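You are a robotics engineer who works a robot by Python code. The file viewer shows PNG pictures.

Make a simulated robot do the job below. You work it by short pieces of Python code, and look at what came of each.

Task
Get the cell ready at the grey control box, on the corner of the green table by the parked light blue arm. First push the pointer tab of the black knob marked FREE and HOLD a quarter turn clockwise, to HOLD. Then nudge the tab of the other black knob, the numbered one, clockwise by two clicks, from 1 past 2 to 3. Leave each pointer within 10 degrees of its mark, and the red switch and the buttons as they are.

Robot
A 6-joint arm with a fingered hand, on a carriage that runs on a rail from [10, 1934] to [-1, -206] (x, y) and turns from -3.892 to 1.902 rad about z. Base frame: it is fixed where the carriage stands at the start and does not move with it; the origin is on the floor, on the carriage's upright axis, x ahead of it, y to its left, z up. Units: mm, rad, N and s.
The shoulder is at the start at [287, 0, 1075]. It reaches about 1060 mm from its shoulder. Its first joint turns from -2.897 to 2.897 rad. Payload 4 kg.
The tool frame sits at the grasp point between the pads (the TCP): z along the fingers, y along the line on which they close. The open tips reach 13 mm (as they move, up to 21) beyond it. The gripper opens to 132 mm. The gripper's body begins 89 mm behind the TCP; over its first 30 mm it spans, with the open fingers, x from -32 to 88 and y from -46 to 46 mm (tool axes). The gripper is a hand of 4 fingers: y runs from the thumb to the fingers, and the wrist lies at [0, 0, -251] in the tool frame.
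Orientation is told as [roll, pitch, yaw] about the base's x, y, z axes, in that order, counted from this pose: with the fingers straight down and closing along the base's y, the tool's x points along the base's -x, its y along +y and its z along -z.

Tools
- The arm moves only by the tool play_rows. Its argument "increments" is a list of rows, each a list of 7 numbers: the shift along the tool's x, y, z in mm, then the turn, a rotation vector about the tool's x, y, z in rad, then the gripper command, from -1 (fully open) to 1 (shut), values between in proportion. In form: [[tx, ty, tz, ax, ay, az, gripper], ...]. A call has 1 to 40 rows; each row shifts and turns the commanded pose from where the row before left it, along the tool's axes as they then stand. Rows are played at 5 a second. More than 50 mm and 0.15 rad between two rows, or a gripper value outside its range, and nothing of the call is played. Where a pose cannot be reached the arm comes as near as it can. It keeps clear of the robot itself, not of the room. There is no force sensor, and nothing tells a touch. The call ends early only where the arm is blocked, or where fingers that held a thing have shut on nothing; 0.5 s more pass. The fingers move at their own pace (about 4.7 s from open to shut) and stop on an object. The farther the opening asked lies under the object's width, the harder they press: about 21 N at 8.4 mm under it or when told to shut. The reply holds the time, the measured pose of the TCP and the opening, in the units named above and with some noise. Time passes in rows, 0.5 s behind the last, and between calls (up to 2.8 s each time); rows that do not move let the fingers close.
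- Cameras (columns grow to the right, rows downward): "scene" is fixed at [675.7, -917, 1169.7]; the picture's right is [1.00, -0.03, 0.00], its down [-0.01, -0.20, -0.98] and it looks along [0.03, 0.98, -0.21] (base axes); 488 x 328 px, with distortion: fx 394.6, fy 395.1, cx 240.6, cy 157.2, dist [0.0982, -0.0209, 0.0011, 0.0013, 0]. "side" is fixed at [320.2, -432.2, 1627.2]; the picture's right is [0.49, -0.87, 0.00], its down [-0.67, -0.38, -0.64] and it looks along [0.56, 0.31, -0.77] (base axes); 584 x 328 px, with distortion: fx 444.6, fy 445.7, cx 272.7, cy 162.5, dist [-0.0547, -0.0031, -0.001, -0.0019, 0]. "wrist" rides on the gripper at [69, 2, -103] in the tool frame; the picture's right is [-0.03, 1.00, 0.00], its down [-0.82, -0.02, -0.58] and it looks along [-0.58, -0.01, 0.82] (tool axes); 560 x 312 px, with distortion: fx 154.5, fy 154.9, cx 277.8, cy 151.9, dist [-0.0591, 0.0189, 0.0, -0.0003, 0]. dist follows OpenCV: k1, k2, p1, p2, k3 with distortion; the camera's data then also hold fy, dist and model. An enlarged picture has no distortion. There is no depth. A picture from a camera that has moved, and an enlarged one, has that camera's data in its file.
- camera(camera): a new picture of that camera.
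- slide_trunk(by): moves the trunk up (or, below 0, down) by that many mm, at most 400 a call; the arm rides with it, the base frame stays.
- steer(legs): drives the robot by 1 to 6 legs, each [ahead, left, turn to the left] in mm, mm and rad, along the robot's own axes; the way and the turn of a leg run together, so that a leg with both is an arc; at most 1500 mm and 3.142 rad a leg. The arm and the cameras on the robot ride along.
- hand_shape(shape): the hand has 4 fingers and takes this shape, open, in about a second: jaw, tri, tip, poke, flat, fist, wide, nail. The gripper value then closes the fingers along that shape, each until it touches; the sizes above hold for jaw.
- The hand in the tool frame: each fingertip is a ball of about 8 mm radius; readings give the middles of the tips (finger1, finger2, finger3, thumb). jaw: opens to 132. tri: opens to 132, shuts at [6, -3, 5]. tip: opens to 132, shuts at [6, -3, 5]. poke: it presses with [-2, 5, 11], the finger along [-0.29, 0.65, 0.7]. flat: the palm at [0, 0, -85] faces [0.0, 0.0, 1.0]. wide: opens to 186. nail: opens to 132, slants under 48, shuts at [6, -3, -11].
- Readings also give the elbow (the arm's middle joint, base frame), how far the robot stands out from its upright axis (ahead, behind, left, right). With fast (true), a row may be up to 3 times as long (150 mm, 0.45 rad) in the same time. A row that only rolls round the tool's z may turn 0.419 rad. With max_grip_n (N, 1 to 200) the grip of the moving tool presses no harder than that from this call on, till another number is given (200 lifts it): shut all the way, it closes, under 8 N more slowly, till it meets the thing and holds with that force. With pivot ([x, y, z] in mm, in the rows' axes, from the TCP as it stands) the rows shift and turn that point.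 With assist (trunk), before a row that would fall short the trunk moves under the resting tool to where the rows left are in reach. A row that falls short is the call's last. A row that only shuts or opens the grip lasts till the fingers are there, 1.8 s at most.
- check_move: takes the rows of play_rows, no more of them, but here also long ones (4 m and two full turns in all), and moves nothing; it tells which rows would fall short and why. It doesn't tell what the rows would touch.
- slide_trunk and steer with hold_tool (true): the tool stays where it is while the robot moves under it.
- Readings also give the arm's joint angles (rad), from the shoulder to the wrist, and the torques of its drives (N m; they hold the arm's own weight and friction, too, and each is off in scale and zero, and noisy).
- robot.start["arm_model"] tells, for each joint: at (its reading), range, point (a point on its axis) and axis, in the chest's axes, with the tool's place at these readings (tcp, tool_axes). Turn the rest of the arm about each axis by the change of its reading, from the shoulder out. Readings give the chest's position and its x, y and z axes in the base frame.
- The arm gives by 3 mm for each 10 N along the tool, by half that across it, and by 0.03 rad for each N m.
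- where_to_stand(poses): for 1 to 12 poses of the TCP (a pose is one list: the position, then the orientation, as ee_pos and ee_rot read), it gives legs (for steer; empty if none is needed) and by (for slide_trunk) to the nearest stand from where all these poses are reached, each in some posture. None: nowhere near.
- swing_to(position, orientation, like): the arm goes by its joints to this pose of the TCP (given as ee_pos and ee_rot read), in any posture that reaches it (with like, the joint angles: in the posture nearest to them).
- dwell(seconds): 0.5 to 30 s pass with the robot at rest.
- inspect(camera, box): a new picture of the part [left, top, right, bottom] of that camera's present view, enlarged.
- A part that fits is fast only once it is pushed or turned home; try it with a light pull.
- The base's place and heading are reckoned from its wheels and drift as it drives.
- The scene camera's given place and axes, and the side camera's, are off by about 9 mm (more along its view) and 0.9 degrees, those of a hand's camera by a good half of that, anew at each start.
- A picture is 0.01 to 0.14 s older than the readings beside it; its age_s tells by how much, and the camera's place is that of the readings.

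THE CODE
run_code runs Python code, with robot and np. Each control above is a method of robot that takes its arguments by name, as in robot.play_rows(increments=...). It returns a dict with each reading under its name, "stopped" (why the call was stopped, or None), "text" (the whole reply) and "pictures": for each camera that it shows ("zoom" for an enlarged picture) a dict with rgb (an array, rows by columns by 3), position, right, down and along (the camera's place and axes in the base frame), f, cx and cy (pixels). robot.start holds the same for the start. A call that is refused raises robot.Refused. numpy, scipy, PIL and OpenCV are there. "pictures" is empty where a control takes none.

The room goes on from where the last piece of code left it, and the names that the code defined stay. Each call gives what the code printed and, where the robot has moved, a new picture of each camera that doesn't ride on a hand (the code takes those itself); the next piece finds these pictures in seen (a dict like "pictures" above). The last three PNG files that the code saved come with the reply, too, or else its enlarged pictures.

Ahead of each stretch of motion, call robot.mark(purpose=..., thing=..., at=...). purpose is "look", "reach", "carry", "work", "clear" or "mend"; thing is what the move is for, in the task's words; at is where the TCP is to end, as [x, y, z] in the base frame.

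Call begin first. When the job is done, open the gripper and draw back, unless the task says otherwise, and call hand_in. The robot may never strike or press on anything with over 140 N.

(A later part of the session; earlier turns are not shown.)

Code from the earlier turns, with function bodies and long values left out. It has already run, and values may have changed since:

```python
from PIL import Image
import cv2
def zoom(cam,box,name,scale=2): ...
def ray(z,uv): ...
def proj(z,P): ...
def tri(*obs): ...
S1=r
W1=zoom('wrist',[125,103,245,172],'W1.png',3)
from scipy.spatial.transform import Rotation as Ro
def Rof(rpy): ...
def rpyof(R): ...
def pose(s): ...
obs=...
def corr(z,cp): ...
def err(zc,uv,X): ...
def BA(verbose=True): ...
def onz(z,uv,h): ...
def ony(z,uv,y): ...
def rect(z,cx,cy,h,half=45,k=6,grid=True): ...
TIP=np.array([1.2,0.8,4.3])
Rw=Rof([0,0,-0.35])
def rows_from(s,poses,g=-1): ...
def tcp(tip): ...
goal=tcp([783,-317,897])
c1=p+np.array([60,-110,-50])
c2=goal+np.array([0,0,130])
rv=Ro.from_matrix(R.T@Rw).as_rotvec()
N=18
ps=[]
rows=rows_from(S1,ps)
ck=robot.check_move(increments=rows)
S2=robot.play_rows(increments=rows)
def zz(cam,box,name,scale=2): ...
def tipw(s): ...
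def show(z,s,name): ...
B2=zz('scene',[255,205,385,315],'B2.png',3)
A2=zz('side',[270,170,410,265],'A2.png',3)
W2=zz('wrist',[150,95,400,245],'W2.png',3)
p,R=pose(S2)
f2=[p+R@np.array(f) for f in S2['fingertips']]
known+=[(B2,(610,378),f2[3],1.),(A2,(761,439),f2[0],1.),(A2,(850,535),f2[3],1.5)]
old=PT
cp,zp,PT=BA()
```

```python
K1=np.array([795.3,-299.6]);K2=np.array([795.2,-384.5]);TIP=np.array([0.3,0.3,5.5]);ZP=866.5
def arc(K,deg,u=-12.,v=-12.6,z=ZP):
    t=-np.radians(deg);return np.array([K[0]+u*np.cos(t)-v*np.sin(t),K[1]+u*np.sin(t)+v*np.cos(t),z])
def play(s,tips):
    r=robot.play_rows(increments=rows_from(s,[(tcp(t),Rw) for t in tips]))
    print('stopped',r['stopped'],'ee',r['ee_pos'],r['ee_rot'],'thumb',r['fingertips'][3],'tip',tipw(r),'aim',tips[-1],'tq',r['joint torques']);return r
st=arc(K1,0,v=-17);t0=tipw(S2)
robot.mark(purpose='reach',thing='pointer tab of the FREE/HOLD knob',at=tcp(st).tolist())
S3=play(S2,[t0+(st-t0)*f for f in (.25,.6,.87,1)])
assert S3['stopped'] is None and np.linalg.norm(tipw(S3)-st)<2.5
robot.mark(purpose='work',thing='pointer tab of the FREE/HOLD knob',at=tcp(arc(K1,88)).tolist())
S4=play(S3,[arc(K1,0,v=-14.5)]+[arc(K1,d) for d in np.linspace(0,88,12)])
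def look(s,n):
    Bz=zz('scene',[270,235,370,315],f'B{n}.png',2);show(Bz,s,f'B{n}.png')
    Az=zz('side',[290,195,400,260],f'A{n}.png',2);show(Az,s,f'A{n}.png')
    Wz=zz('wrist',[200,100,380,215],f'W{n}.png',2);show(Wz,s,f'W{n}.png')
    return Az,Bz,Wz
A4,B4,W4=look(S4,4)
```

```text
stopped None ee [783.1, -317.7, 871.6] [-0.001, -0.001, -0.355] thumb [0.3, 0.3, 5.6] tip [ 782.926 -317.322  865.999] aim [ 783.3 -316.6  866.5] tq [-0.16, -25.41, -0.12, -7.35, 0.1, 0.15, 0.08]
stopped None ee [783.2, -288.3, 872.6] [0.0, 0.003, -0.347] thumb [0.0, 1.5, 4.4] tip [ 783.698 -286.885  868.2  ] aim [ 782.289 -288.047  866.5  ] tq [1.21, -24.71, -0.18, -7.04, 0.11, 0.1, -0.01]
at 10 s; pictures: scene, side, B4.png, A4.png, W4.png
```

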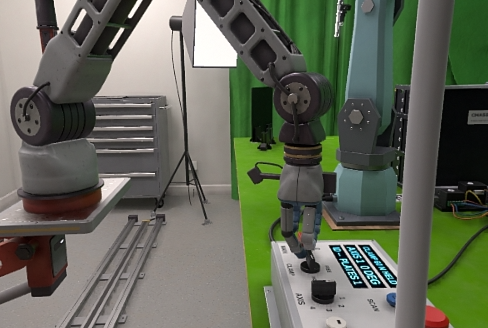

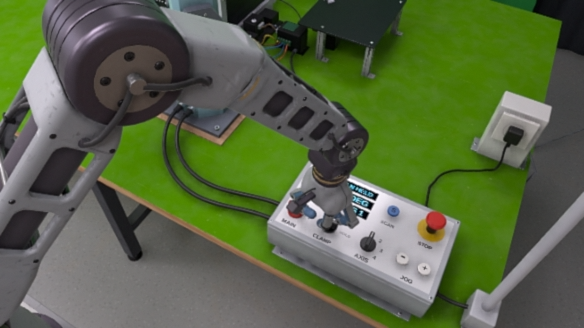

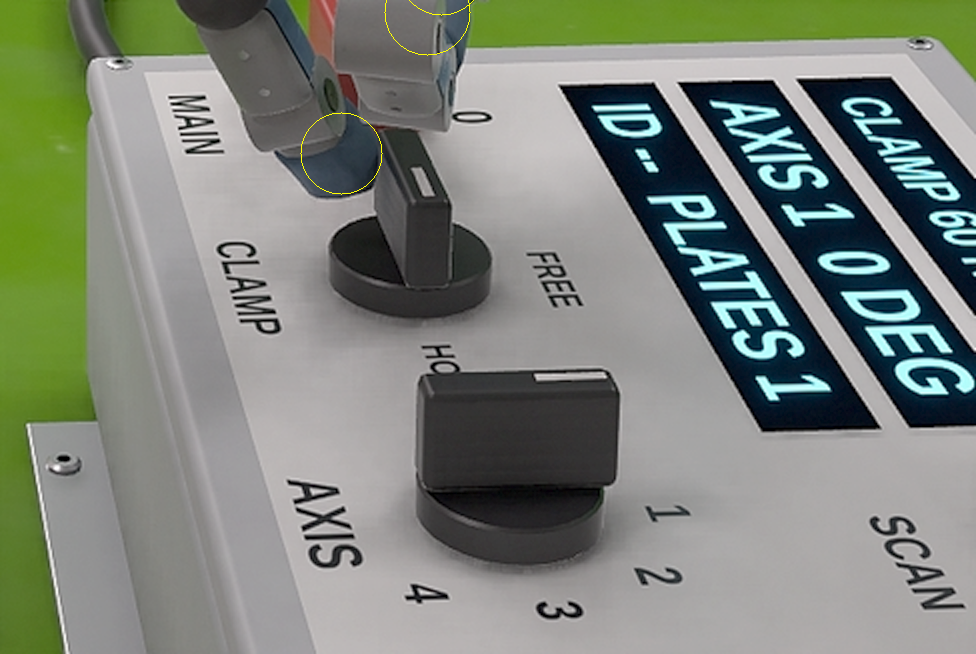

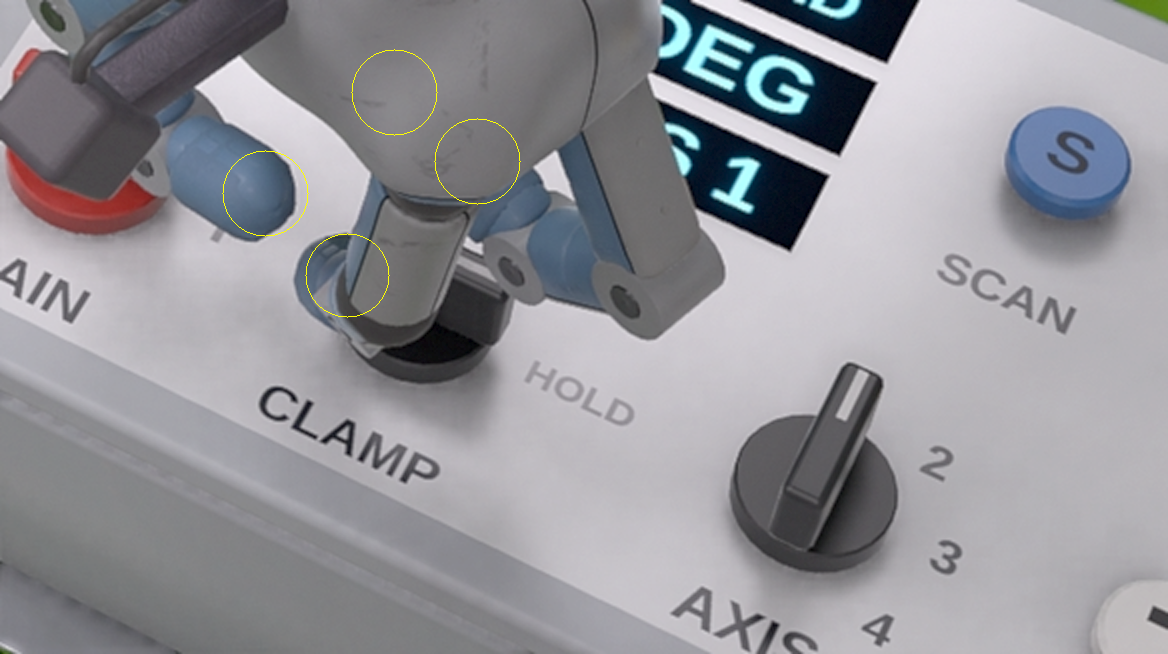

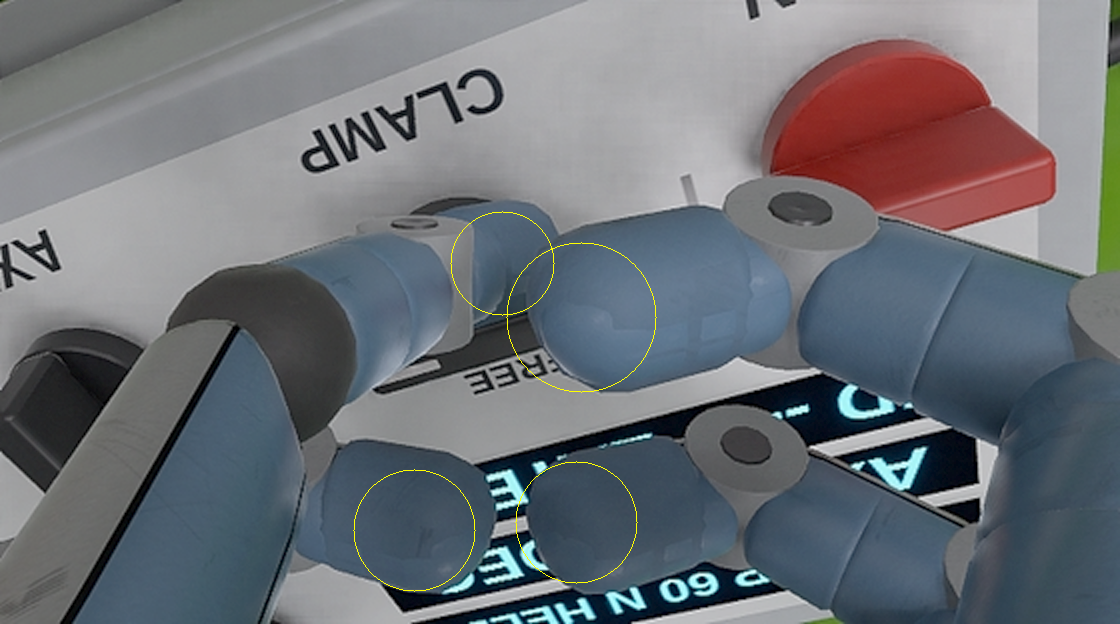

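```python
def ang(z,uv,K):
    P=onz(z,uv,872.5);return P.round(1),round(float(np.degrees(np.arctan2(-(P[1]-K[1]),P[0]-K[0]))),1)
m=ang(B4,(424,182),K1);print(m,ang(B4,(429,197),K1))
assert abs(m[1]-90)<6
from scipy.interpolate import CubicSpline
def smooth(pts,n):
    pts=np.array(pts,float);d=np.r_[0,np.cumsum(np.linalg.norm(np.diff(pts,axis=0),axis=1))]
    cs=CubicSpline(d/d[-1],pts,bc_type='natural');t=np.arange(1,n+1)/n
    return list(cs(t*t*(3-2*t)))
st2=arc(K2,0,v=-17)
path=smooth([arc(K1,88),[776,-292,872],[770,-315,883],[768,-350,888],[769,-383,886],[775,-401,877],st2],12)
print(np.round(path,1))
robot.mark(purpose='reach',thing='tab of the numbered knob',at=tcp(st2).tolist())
S5=play(S4,path)
def look(s,n):
    Bz=zz('scene',[275,245,375,322],f'B{n}.png',2);show(Bz,s,f'B{n}.png')
    Az=zz('side',[300,200,410,265],f'A{n}.png',2);show(Az,s,f'A{n}.png')
    Wz=zz('wrist',[210,100,410,215],f'W{n}.png',2);show(Wz,s,f'W{n}.png')
    return Az,Bz,Wz
A5,B5,W5=look(S5,5)
```

```text
(array([ 795.6, -309.6,  872.5]), 88.1) (array([ 795.3, -315.9,  872.5]), 90.1)
[[ 780.3 -289.1  868.2]
 [ 775.5 -292.6  872.6]
 [ 771.5 -301.3  878.1]
 [ 770.  -315.4  883.1]
 [ 768.9 -331.6  886.4]
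 [ 768.1 -348.3  887.9]
 [ 767.8 -365.   888.2]
 [ 768.8 -381.4  886.3]
 [ 771.7 -395.8  881.7]
 [ 776.7 -401.8  874.8]
 [ 781.4 -401.8  868.8]
 [ 783.2 -401.5  866.5]]
stopped None ee [781.7, -400.0, 871.1] [0.0, 0.004, -0.347] thumb [0.4, 0.2, 5.6] tip [ 781.371 -399.668  865.502] aim [ 783.2 -401.5  866.5] tq [0.62, -28.35, -0.16, -7.63, -0.03, 0.04, 0.09]
at 12 s; pictures: scene, side, B5.png, A5.png, W5.png
```

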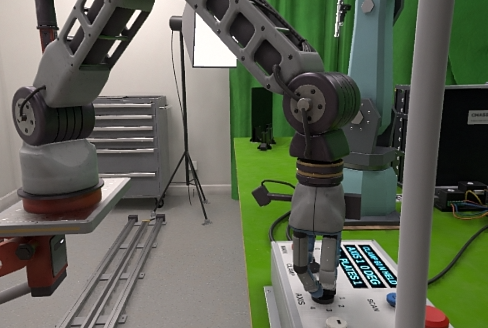

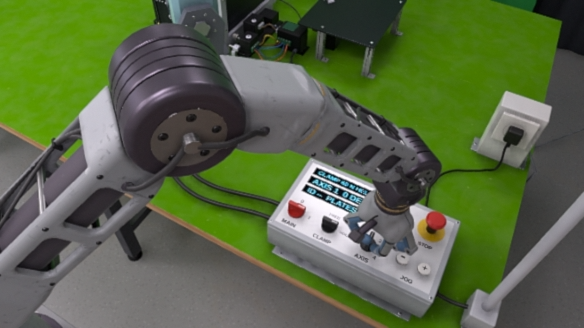

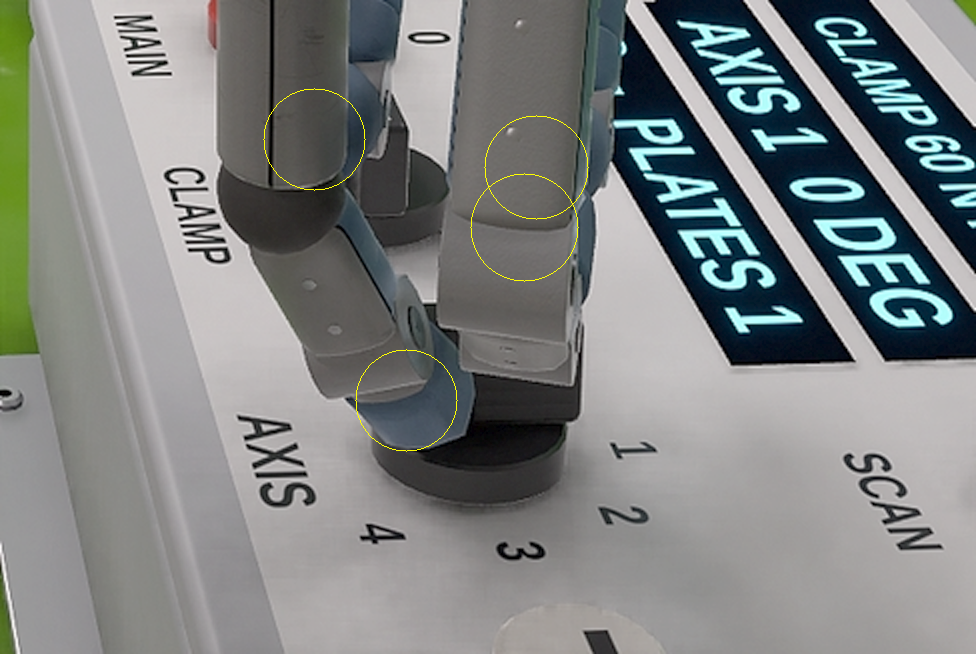

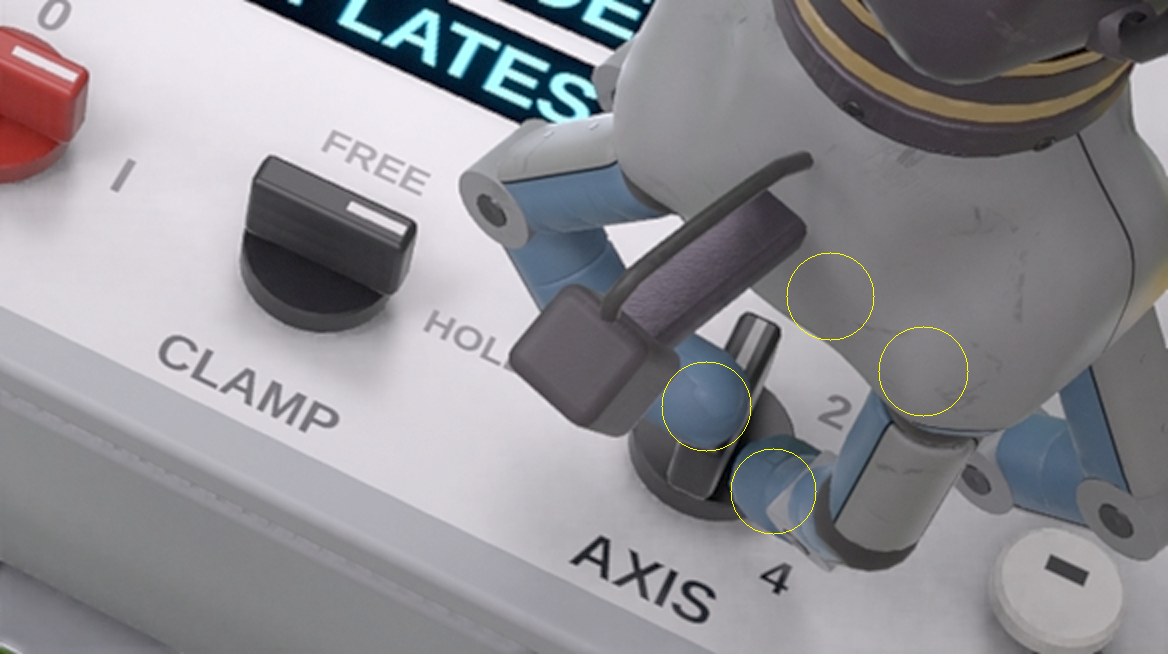

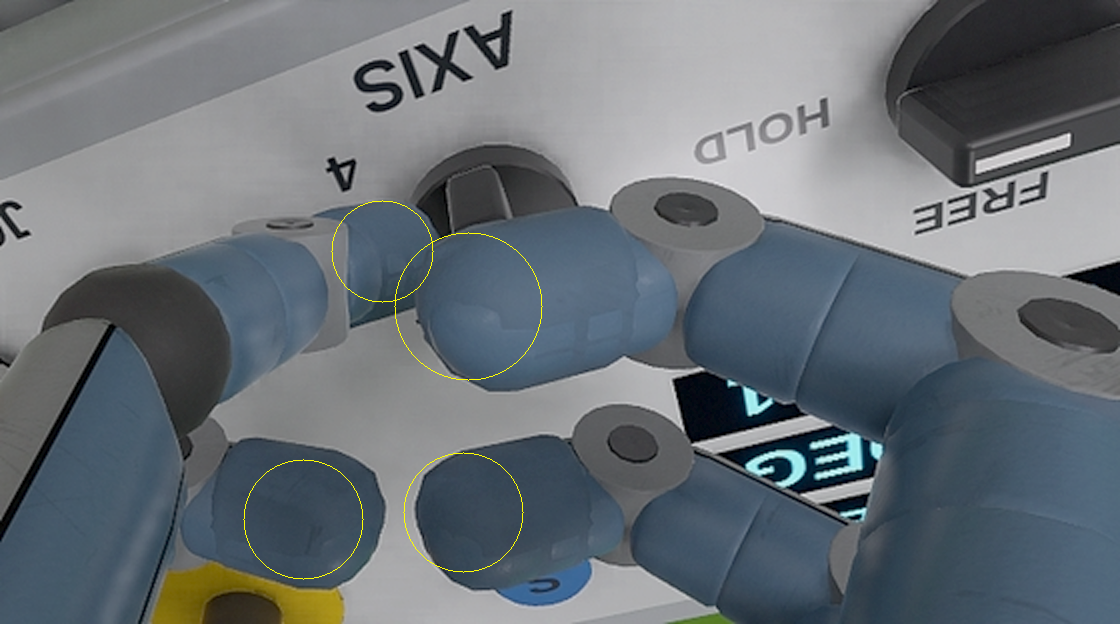

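```python
r=robot.camera(camera='scene');print(r['text']);print(list(r))
print(ang(A5,(376,218),K1),ang(A5,(403,230),K1))
print(S4['fingertips'],S5['fingertips'])
```

```text
taken
['stopped', 'text', 'taken', 'pictures']
(array([ 795.2, -309.4,  872.5]), 90.5) (array([ 795.3, -315.2,  872.5]), 89.9)
[[17.8, 10.5, -32.4], [-17.7, 11.1, -32.4], [-18.0, -10.9, -33.2], [0.0, 1.5, 4.4]] [[17.8, 10.5, -32.4], [-17.7, 11.1, -32.4], [-18.0, -10.9, -33.2], [0.4, 0.2, 5.6]]
at 12 s; pictures: none, as the robot has not moved
```

```python
p1,R1=pose(S1);Mc=lambda z:np.array([z['right'],z['down'],z['along']]).T
Tc=R1.T@(W1['position']-p1);Rc=R1.T@Mc(W1)
def settled(z=None):
    z=z or robot.camera(camera='wrist')['pictures']['wrist']
    R=Ro.from_matrix(Mc(z)@Rc.T).as_matrix();return {'ee_pos':z['position']-R@Tc,'ee_rot':rpyof(R)}
for z,s in((W2,S2),(W4,S4),(W5,S5),(None,S5)): print(settled(z),s['ee_pos'],s['ee_rot'])
```

```text
{'ee_pos': array([ 782.717, -318.885,  902.102]), 'ee_rot': array([ 0.001, -0.   , -0.348])} [784.6, -318.1, 899.7] [0.0, 0.002, -0.346]
{'ee_pos': array([ 781.514, -287.   ,  874.202]), 'ee_rot': array([ 0.002, -0.002, -0.347])} [783.2, -288.3, 872.6] [0.0, 0.003, -0.347]
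{'ee_pos': array([ 780.785, -398.823,  873.498]), 'ee_rot': array([ 0.003,  0.001, -0.346])} [781.7, -400.0, 871.1] [0.0, 0.004, -0.347]
{'ee_pos': array([ 780.785, -398.823,  873.498]), 'ee_rot': array([ 0.003,  0.001, -0.346])} [781.7, -400.0, 871.1] [0.0, 0.004, -0.347]
at 12 s; pictures: none, as the robot has not moved
```

```python
s5=dict(S5);s5['ee_pos']=[782.6,-400.2,871.8]
robot.mark(purpose='work',thing='tab of the numbered knob',at=tcp(arc(K2,79)).tolist())
S6=play(s5,[arc(K2,0,v=-13.8)]+[arc(K2,d) for d in np.linspace(3,79,12)])
A6,B6,W6=look(S6,6)
```

```text
stopped None ee [780.0, -376.1, 872.2] [0.004, -0.005, -0.356] thumb [0.0, 2.5, 5.1] tip [ 780.902 -373.747  867.11 ] aim [ 780.542 -375.125  866.5  ] tq [-0.07, -27.54, 0.08, -7.48, 0.18, 0.02, -0.04]
at 16 s; pictures: scene, side, B6.png, A6.png, W6.png
```

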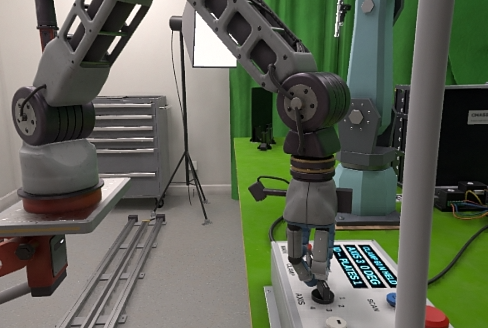

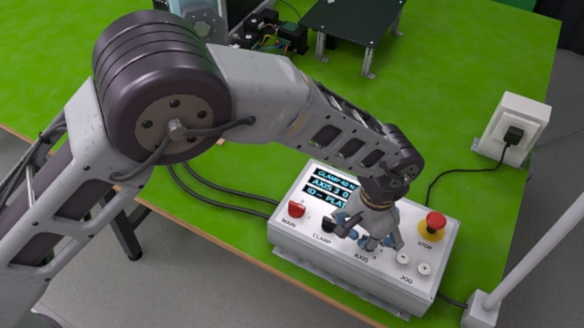

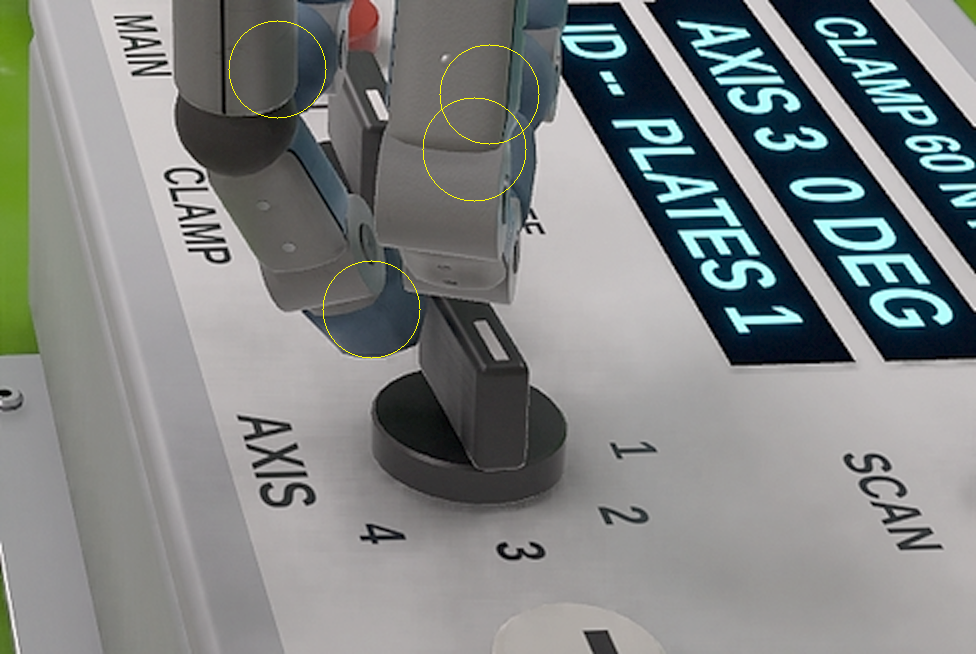

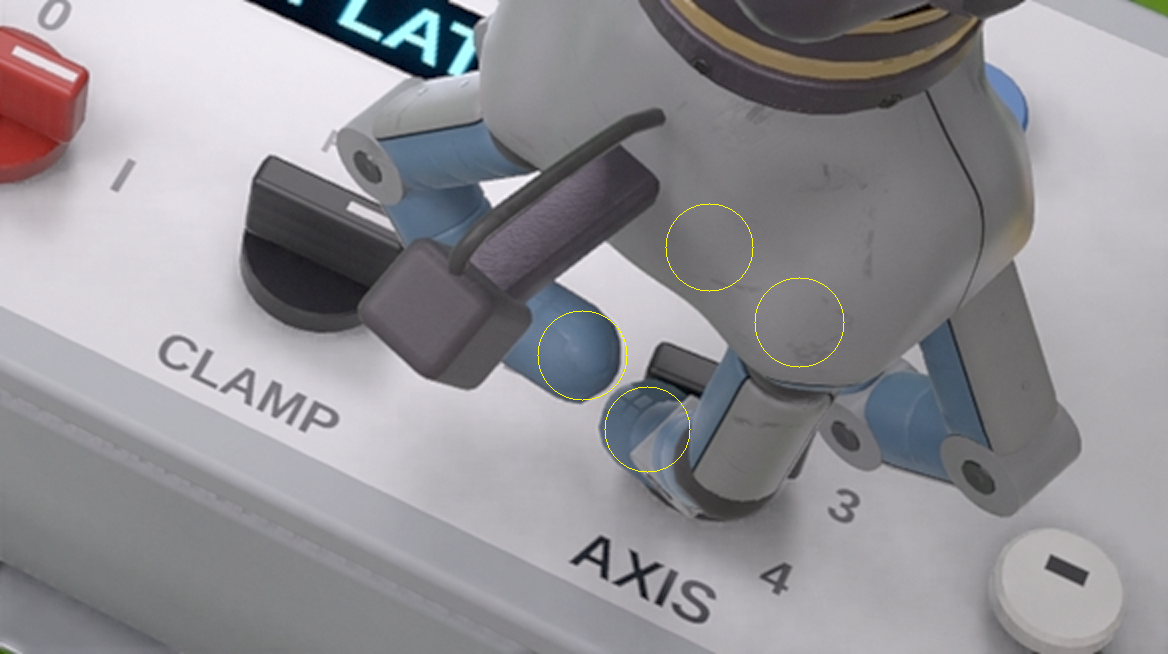

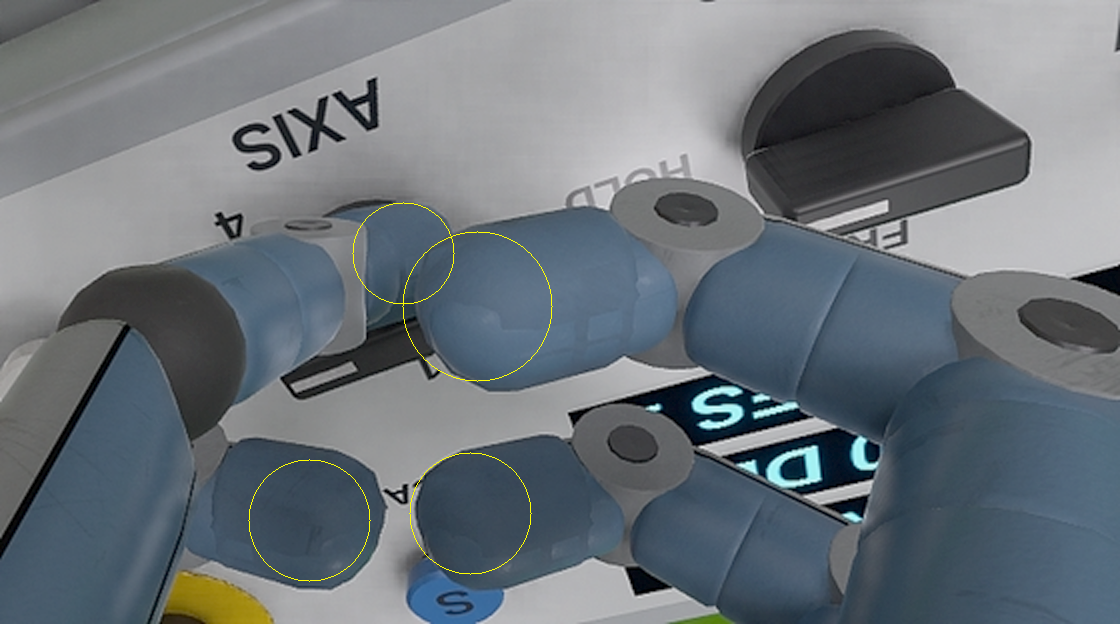

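```python
m=ang(B6,(502,360),K2);print(ang(B6,(492,340),K2),m)
P3=PT['p_3'];mark3=np.degrees(np.arctan2(-(P3[1]-K2[1]),P3[0]-K2[0]));print('mark 3',mark3)
assert abs(m[1]-mark3)<6
end=np.array([715,-365,1010.])
path=smooth([arc(K2,79),[773,-377,875],[758,-376,910],[737,-371,960],end],10);print(np.round(path,1))
robot.mark(purpose='clear',thing='tab of the numbered knob',at=tcp(end).tolist())
S7=play(S6,path)
A7=zz('side',[255,150,475,320],'A7.png',2)
B7=zz('scene',[270,228,390,322],'B7.png',2)
W7=zz('wrist',[170,80,400,230],'W7.png',2)
```

```text
(array([ 796.3, -394.3,  872.5]), 83.3) (array([ 796.5, -400.5,  872.5]), 85.5)
mark 3 85.91657676615912
[[ 777.5 -375.9  869.7]
 [ 770.2 -377.5  879.1]
 [ 762.9 -377.3  895.3]
 [ 755.8 -375.4  916.1]
 [ 747.  -373.3  937.8]
 [ 737.4 -371.1  959.1]
 [ 728.7 -368.9  978.7]
 [ 721.6 -366.9  994.9]
 [ 716.8 -365.5 1005.9]
 [ 715.  -365.  1010. ]]
stopped None ee [716.7, -365.5, 1015.1] [-0.001, -0.005, -0.351] thumb [0.5, 0.0, 5.0] tip [ 716.252 -365.341 1010.098] aim [ 715. -365. 1010.] tq [0.86, -21.71, 0.0, -8.52, -0.05, 0.14, 0.0]
at 18 s; pictures: scene, side, A7.png, B7.png, W7.png
```

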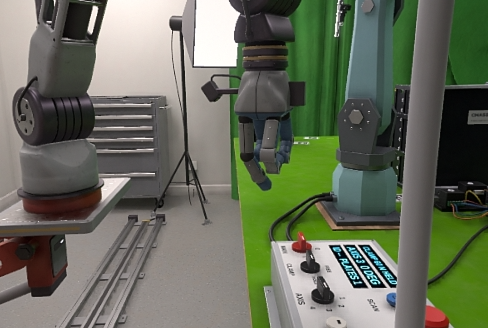

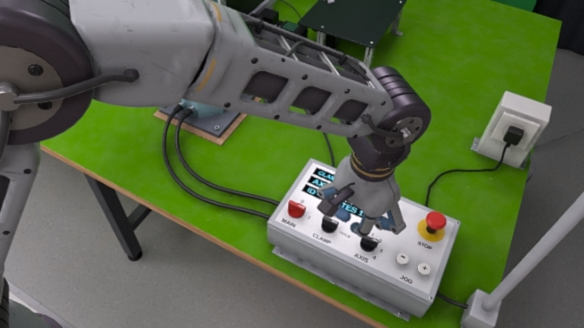

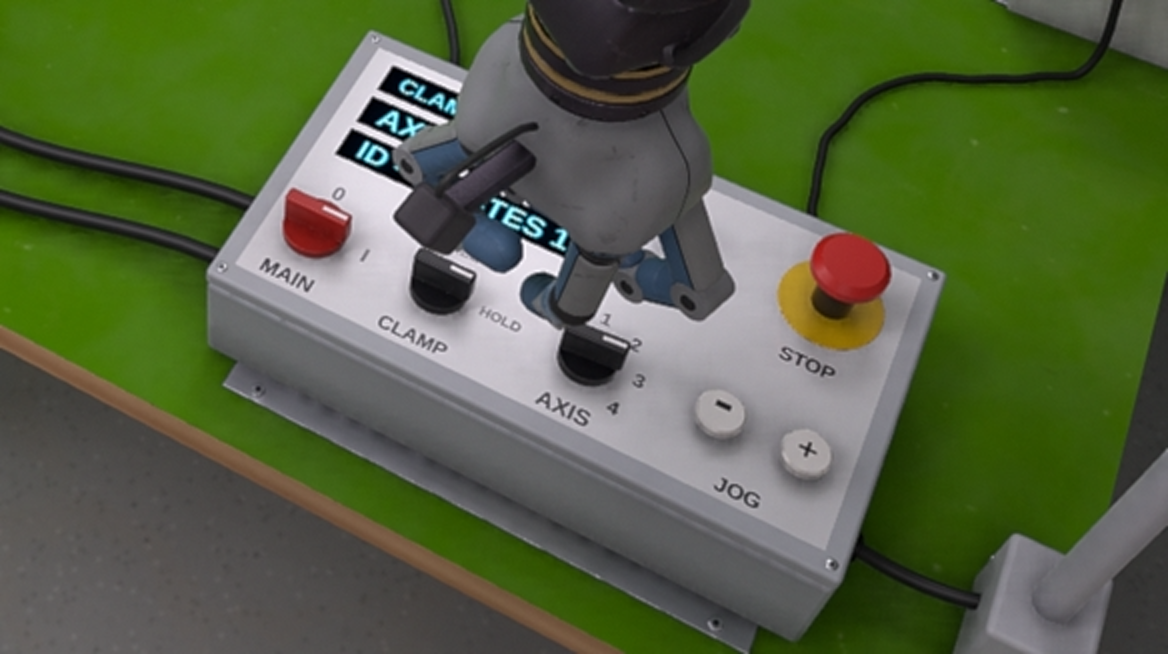

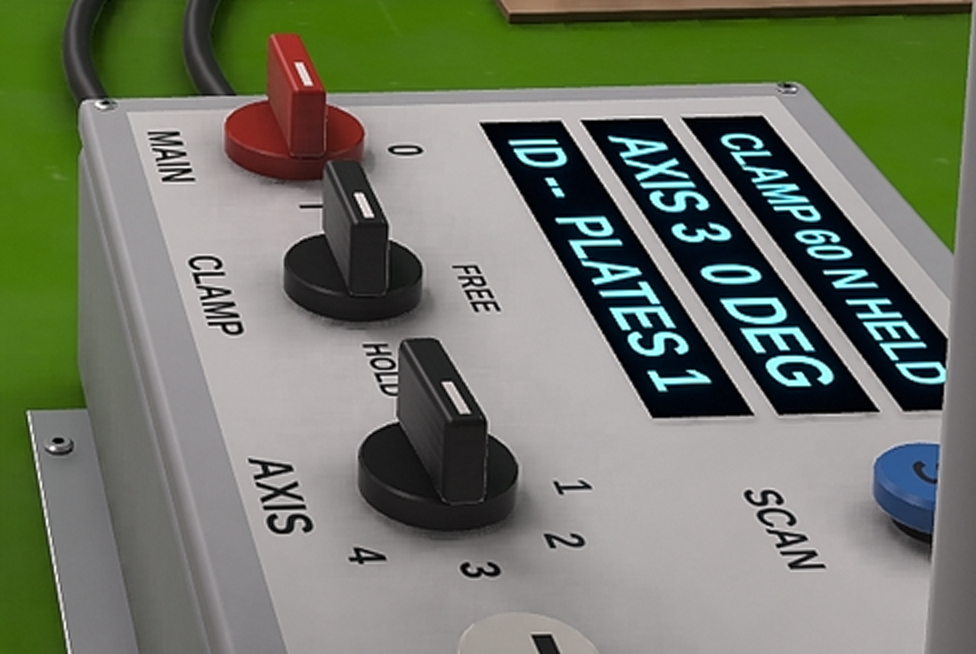

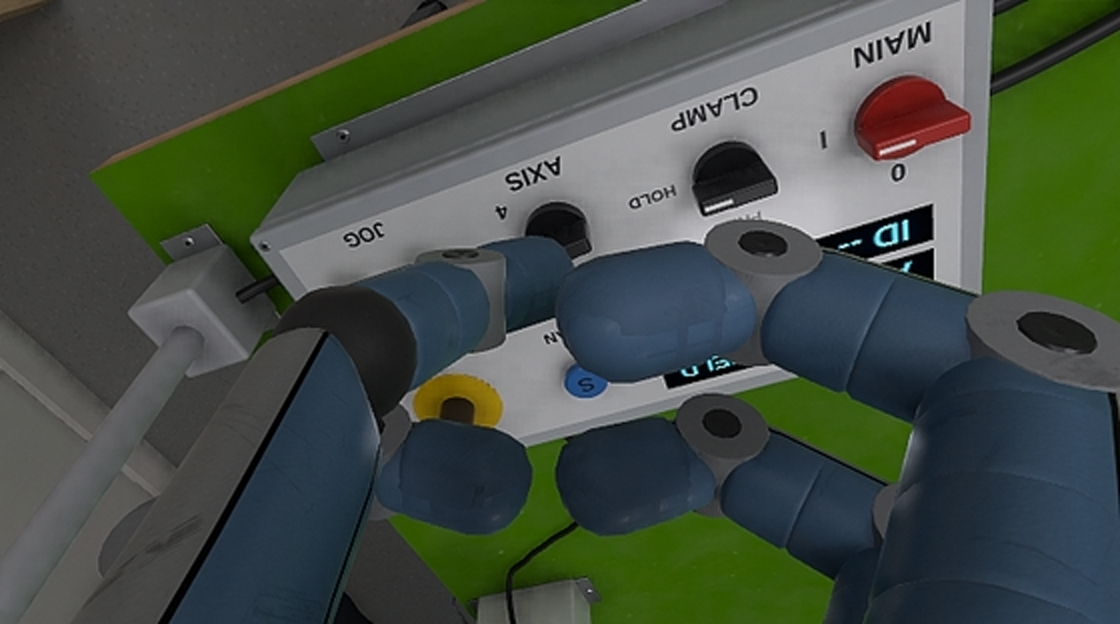

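```python
S8=robot.hand_shape(shape='jaw');print(S8['stopped'],S8['width'],S8['ee_pos'])
B8=zz('scene',[280,228,364,318],'B8.png',2)
print('clamp',ang(B7,(369,218),K1),'axis',ang(B7,(464,415),K2),'main stripe',onz(B7,(303,74),872.6),PT['ms'])
Image.fromarray(np.vstack([np.hstack([rect(B8,*K,h) for h in (zp,872.5)]) for K in (K1,K2)])).save('fin.png')
```

```text
None 130.5 [716.8, -365.8, 1015.3]
clamp (array([ 795.2, -315.8,  872.5]), 90.2) axis (array([ 796.2, -401. ,  872.5]), 86.7) main stripe [ 795.195 -235.462  872.6  ] [ 795.488 -235.223  872.626]
at 19 s; pictures: scene, side, B8.png, fin.png
```

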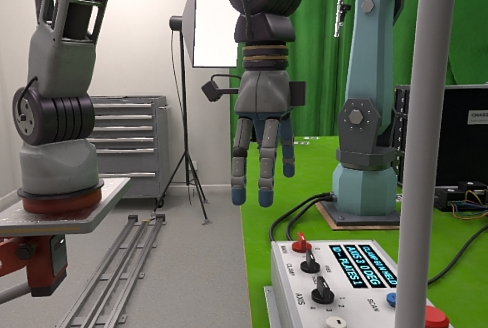

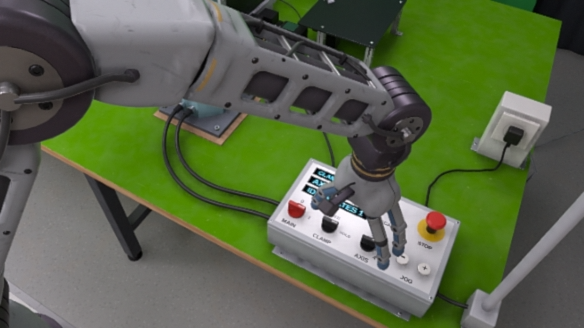

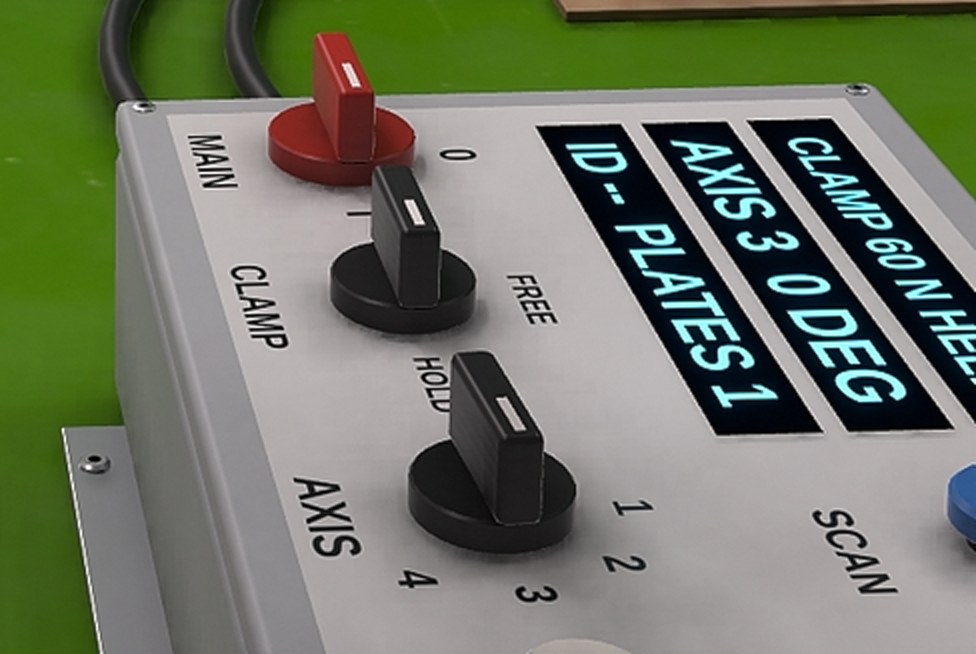

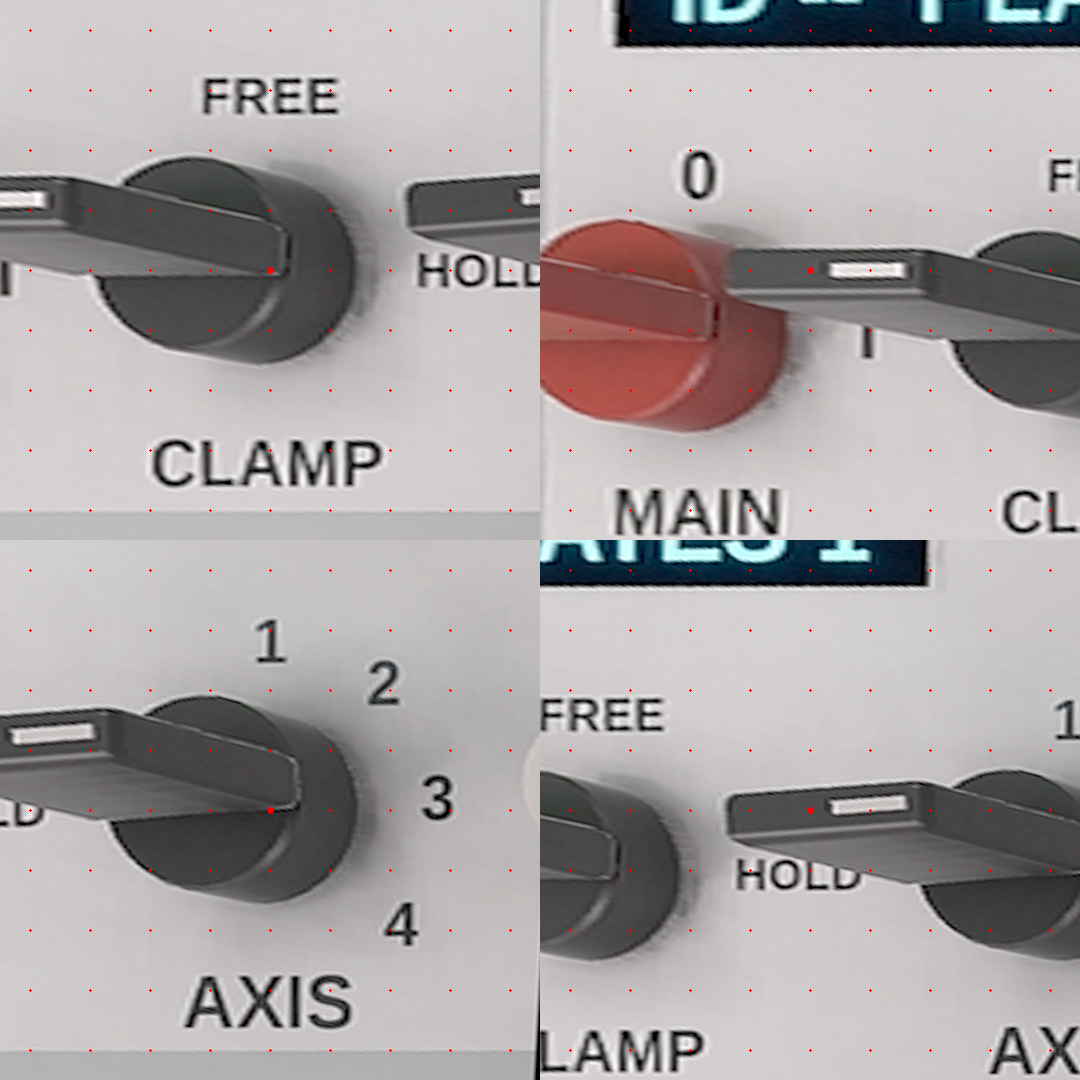

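Request:
hand_in()

```text
Handed in.
```

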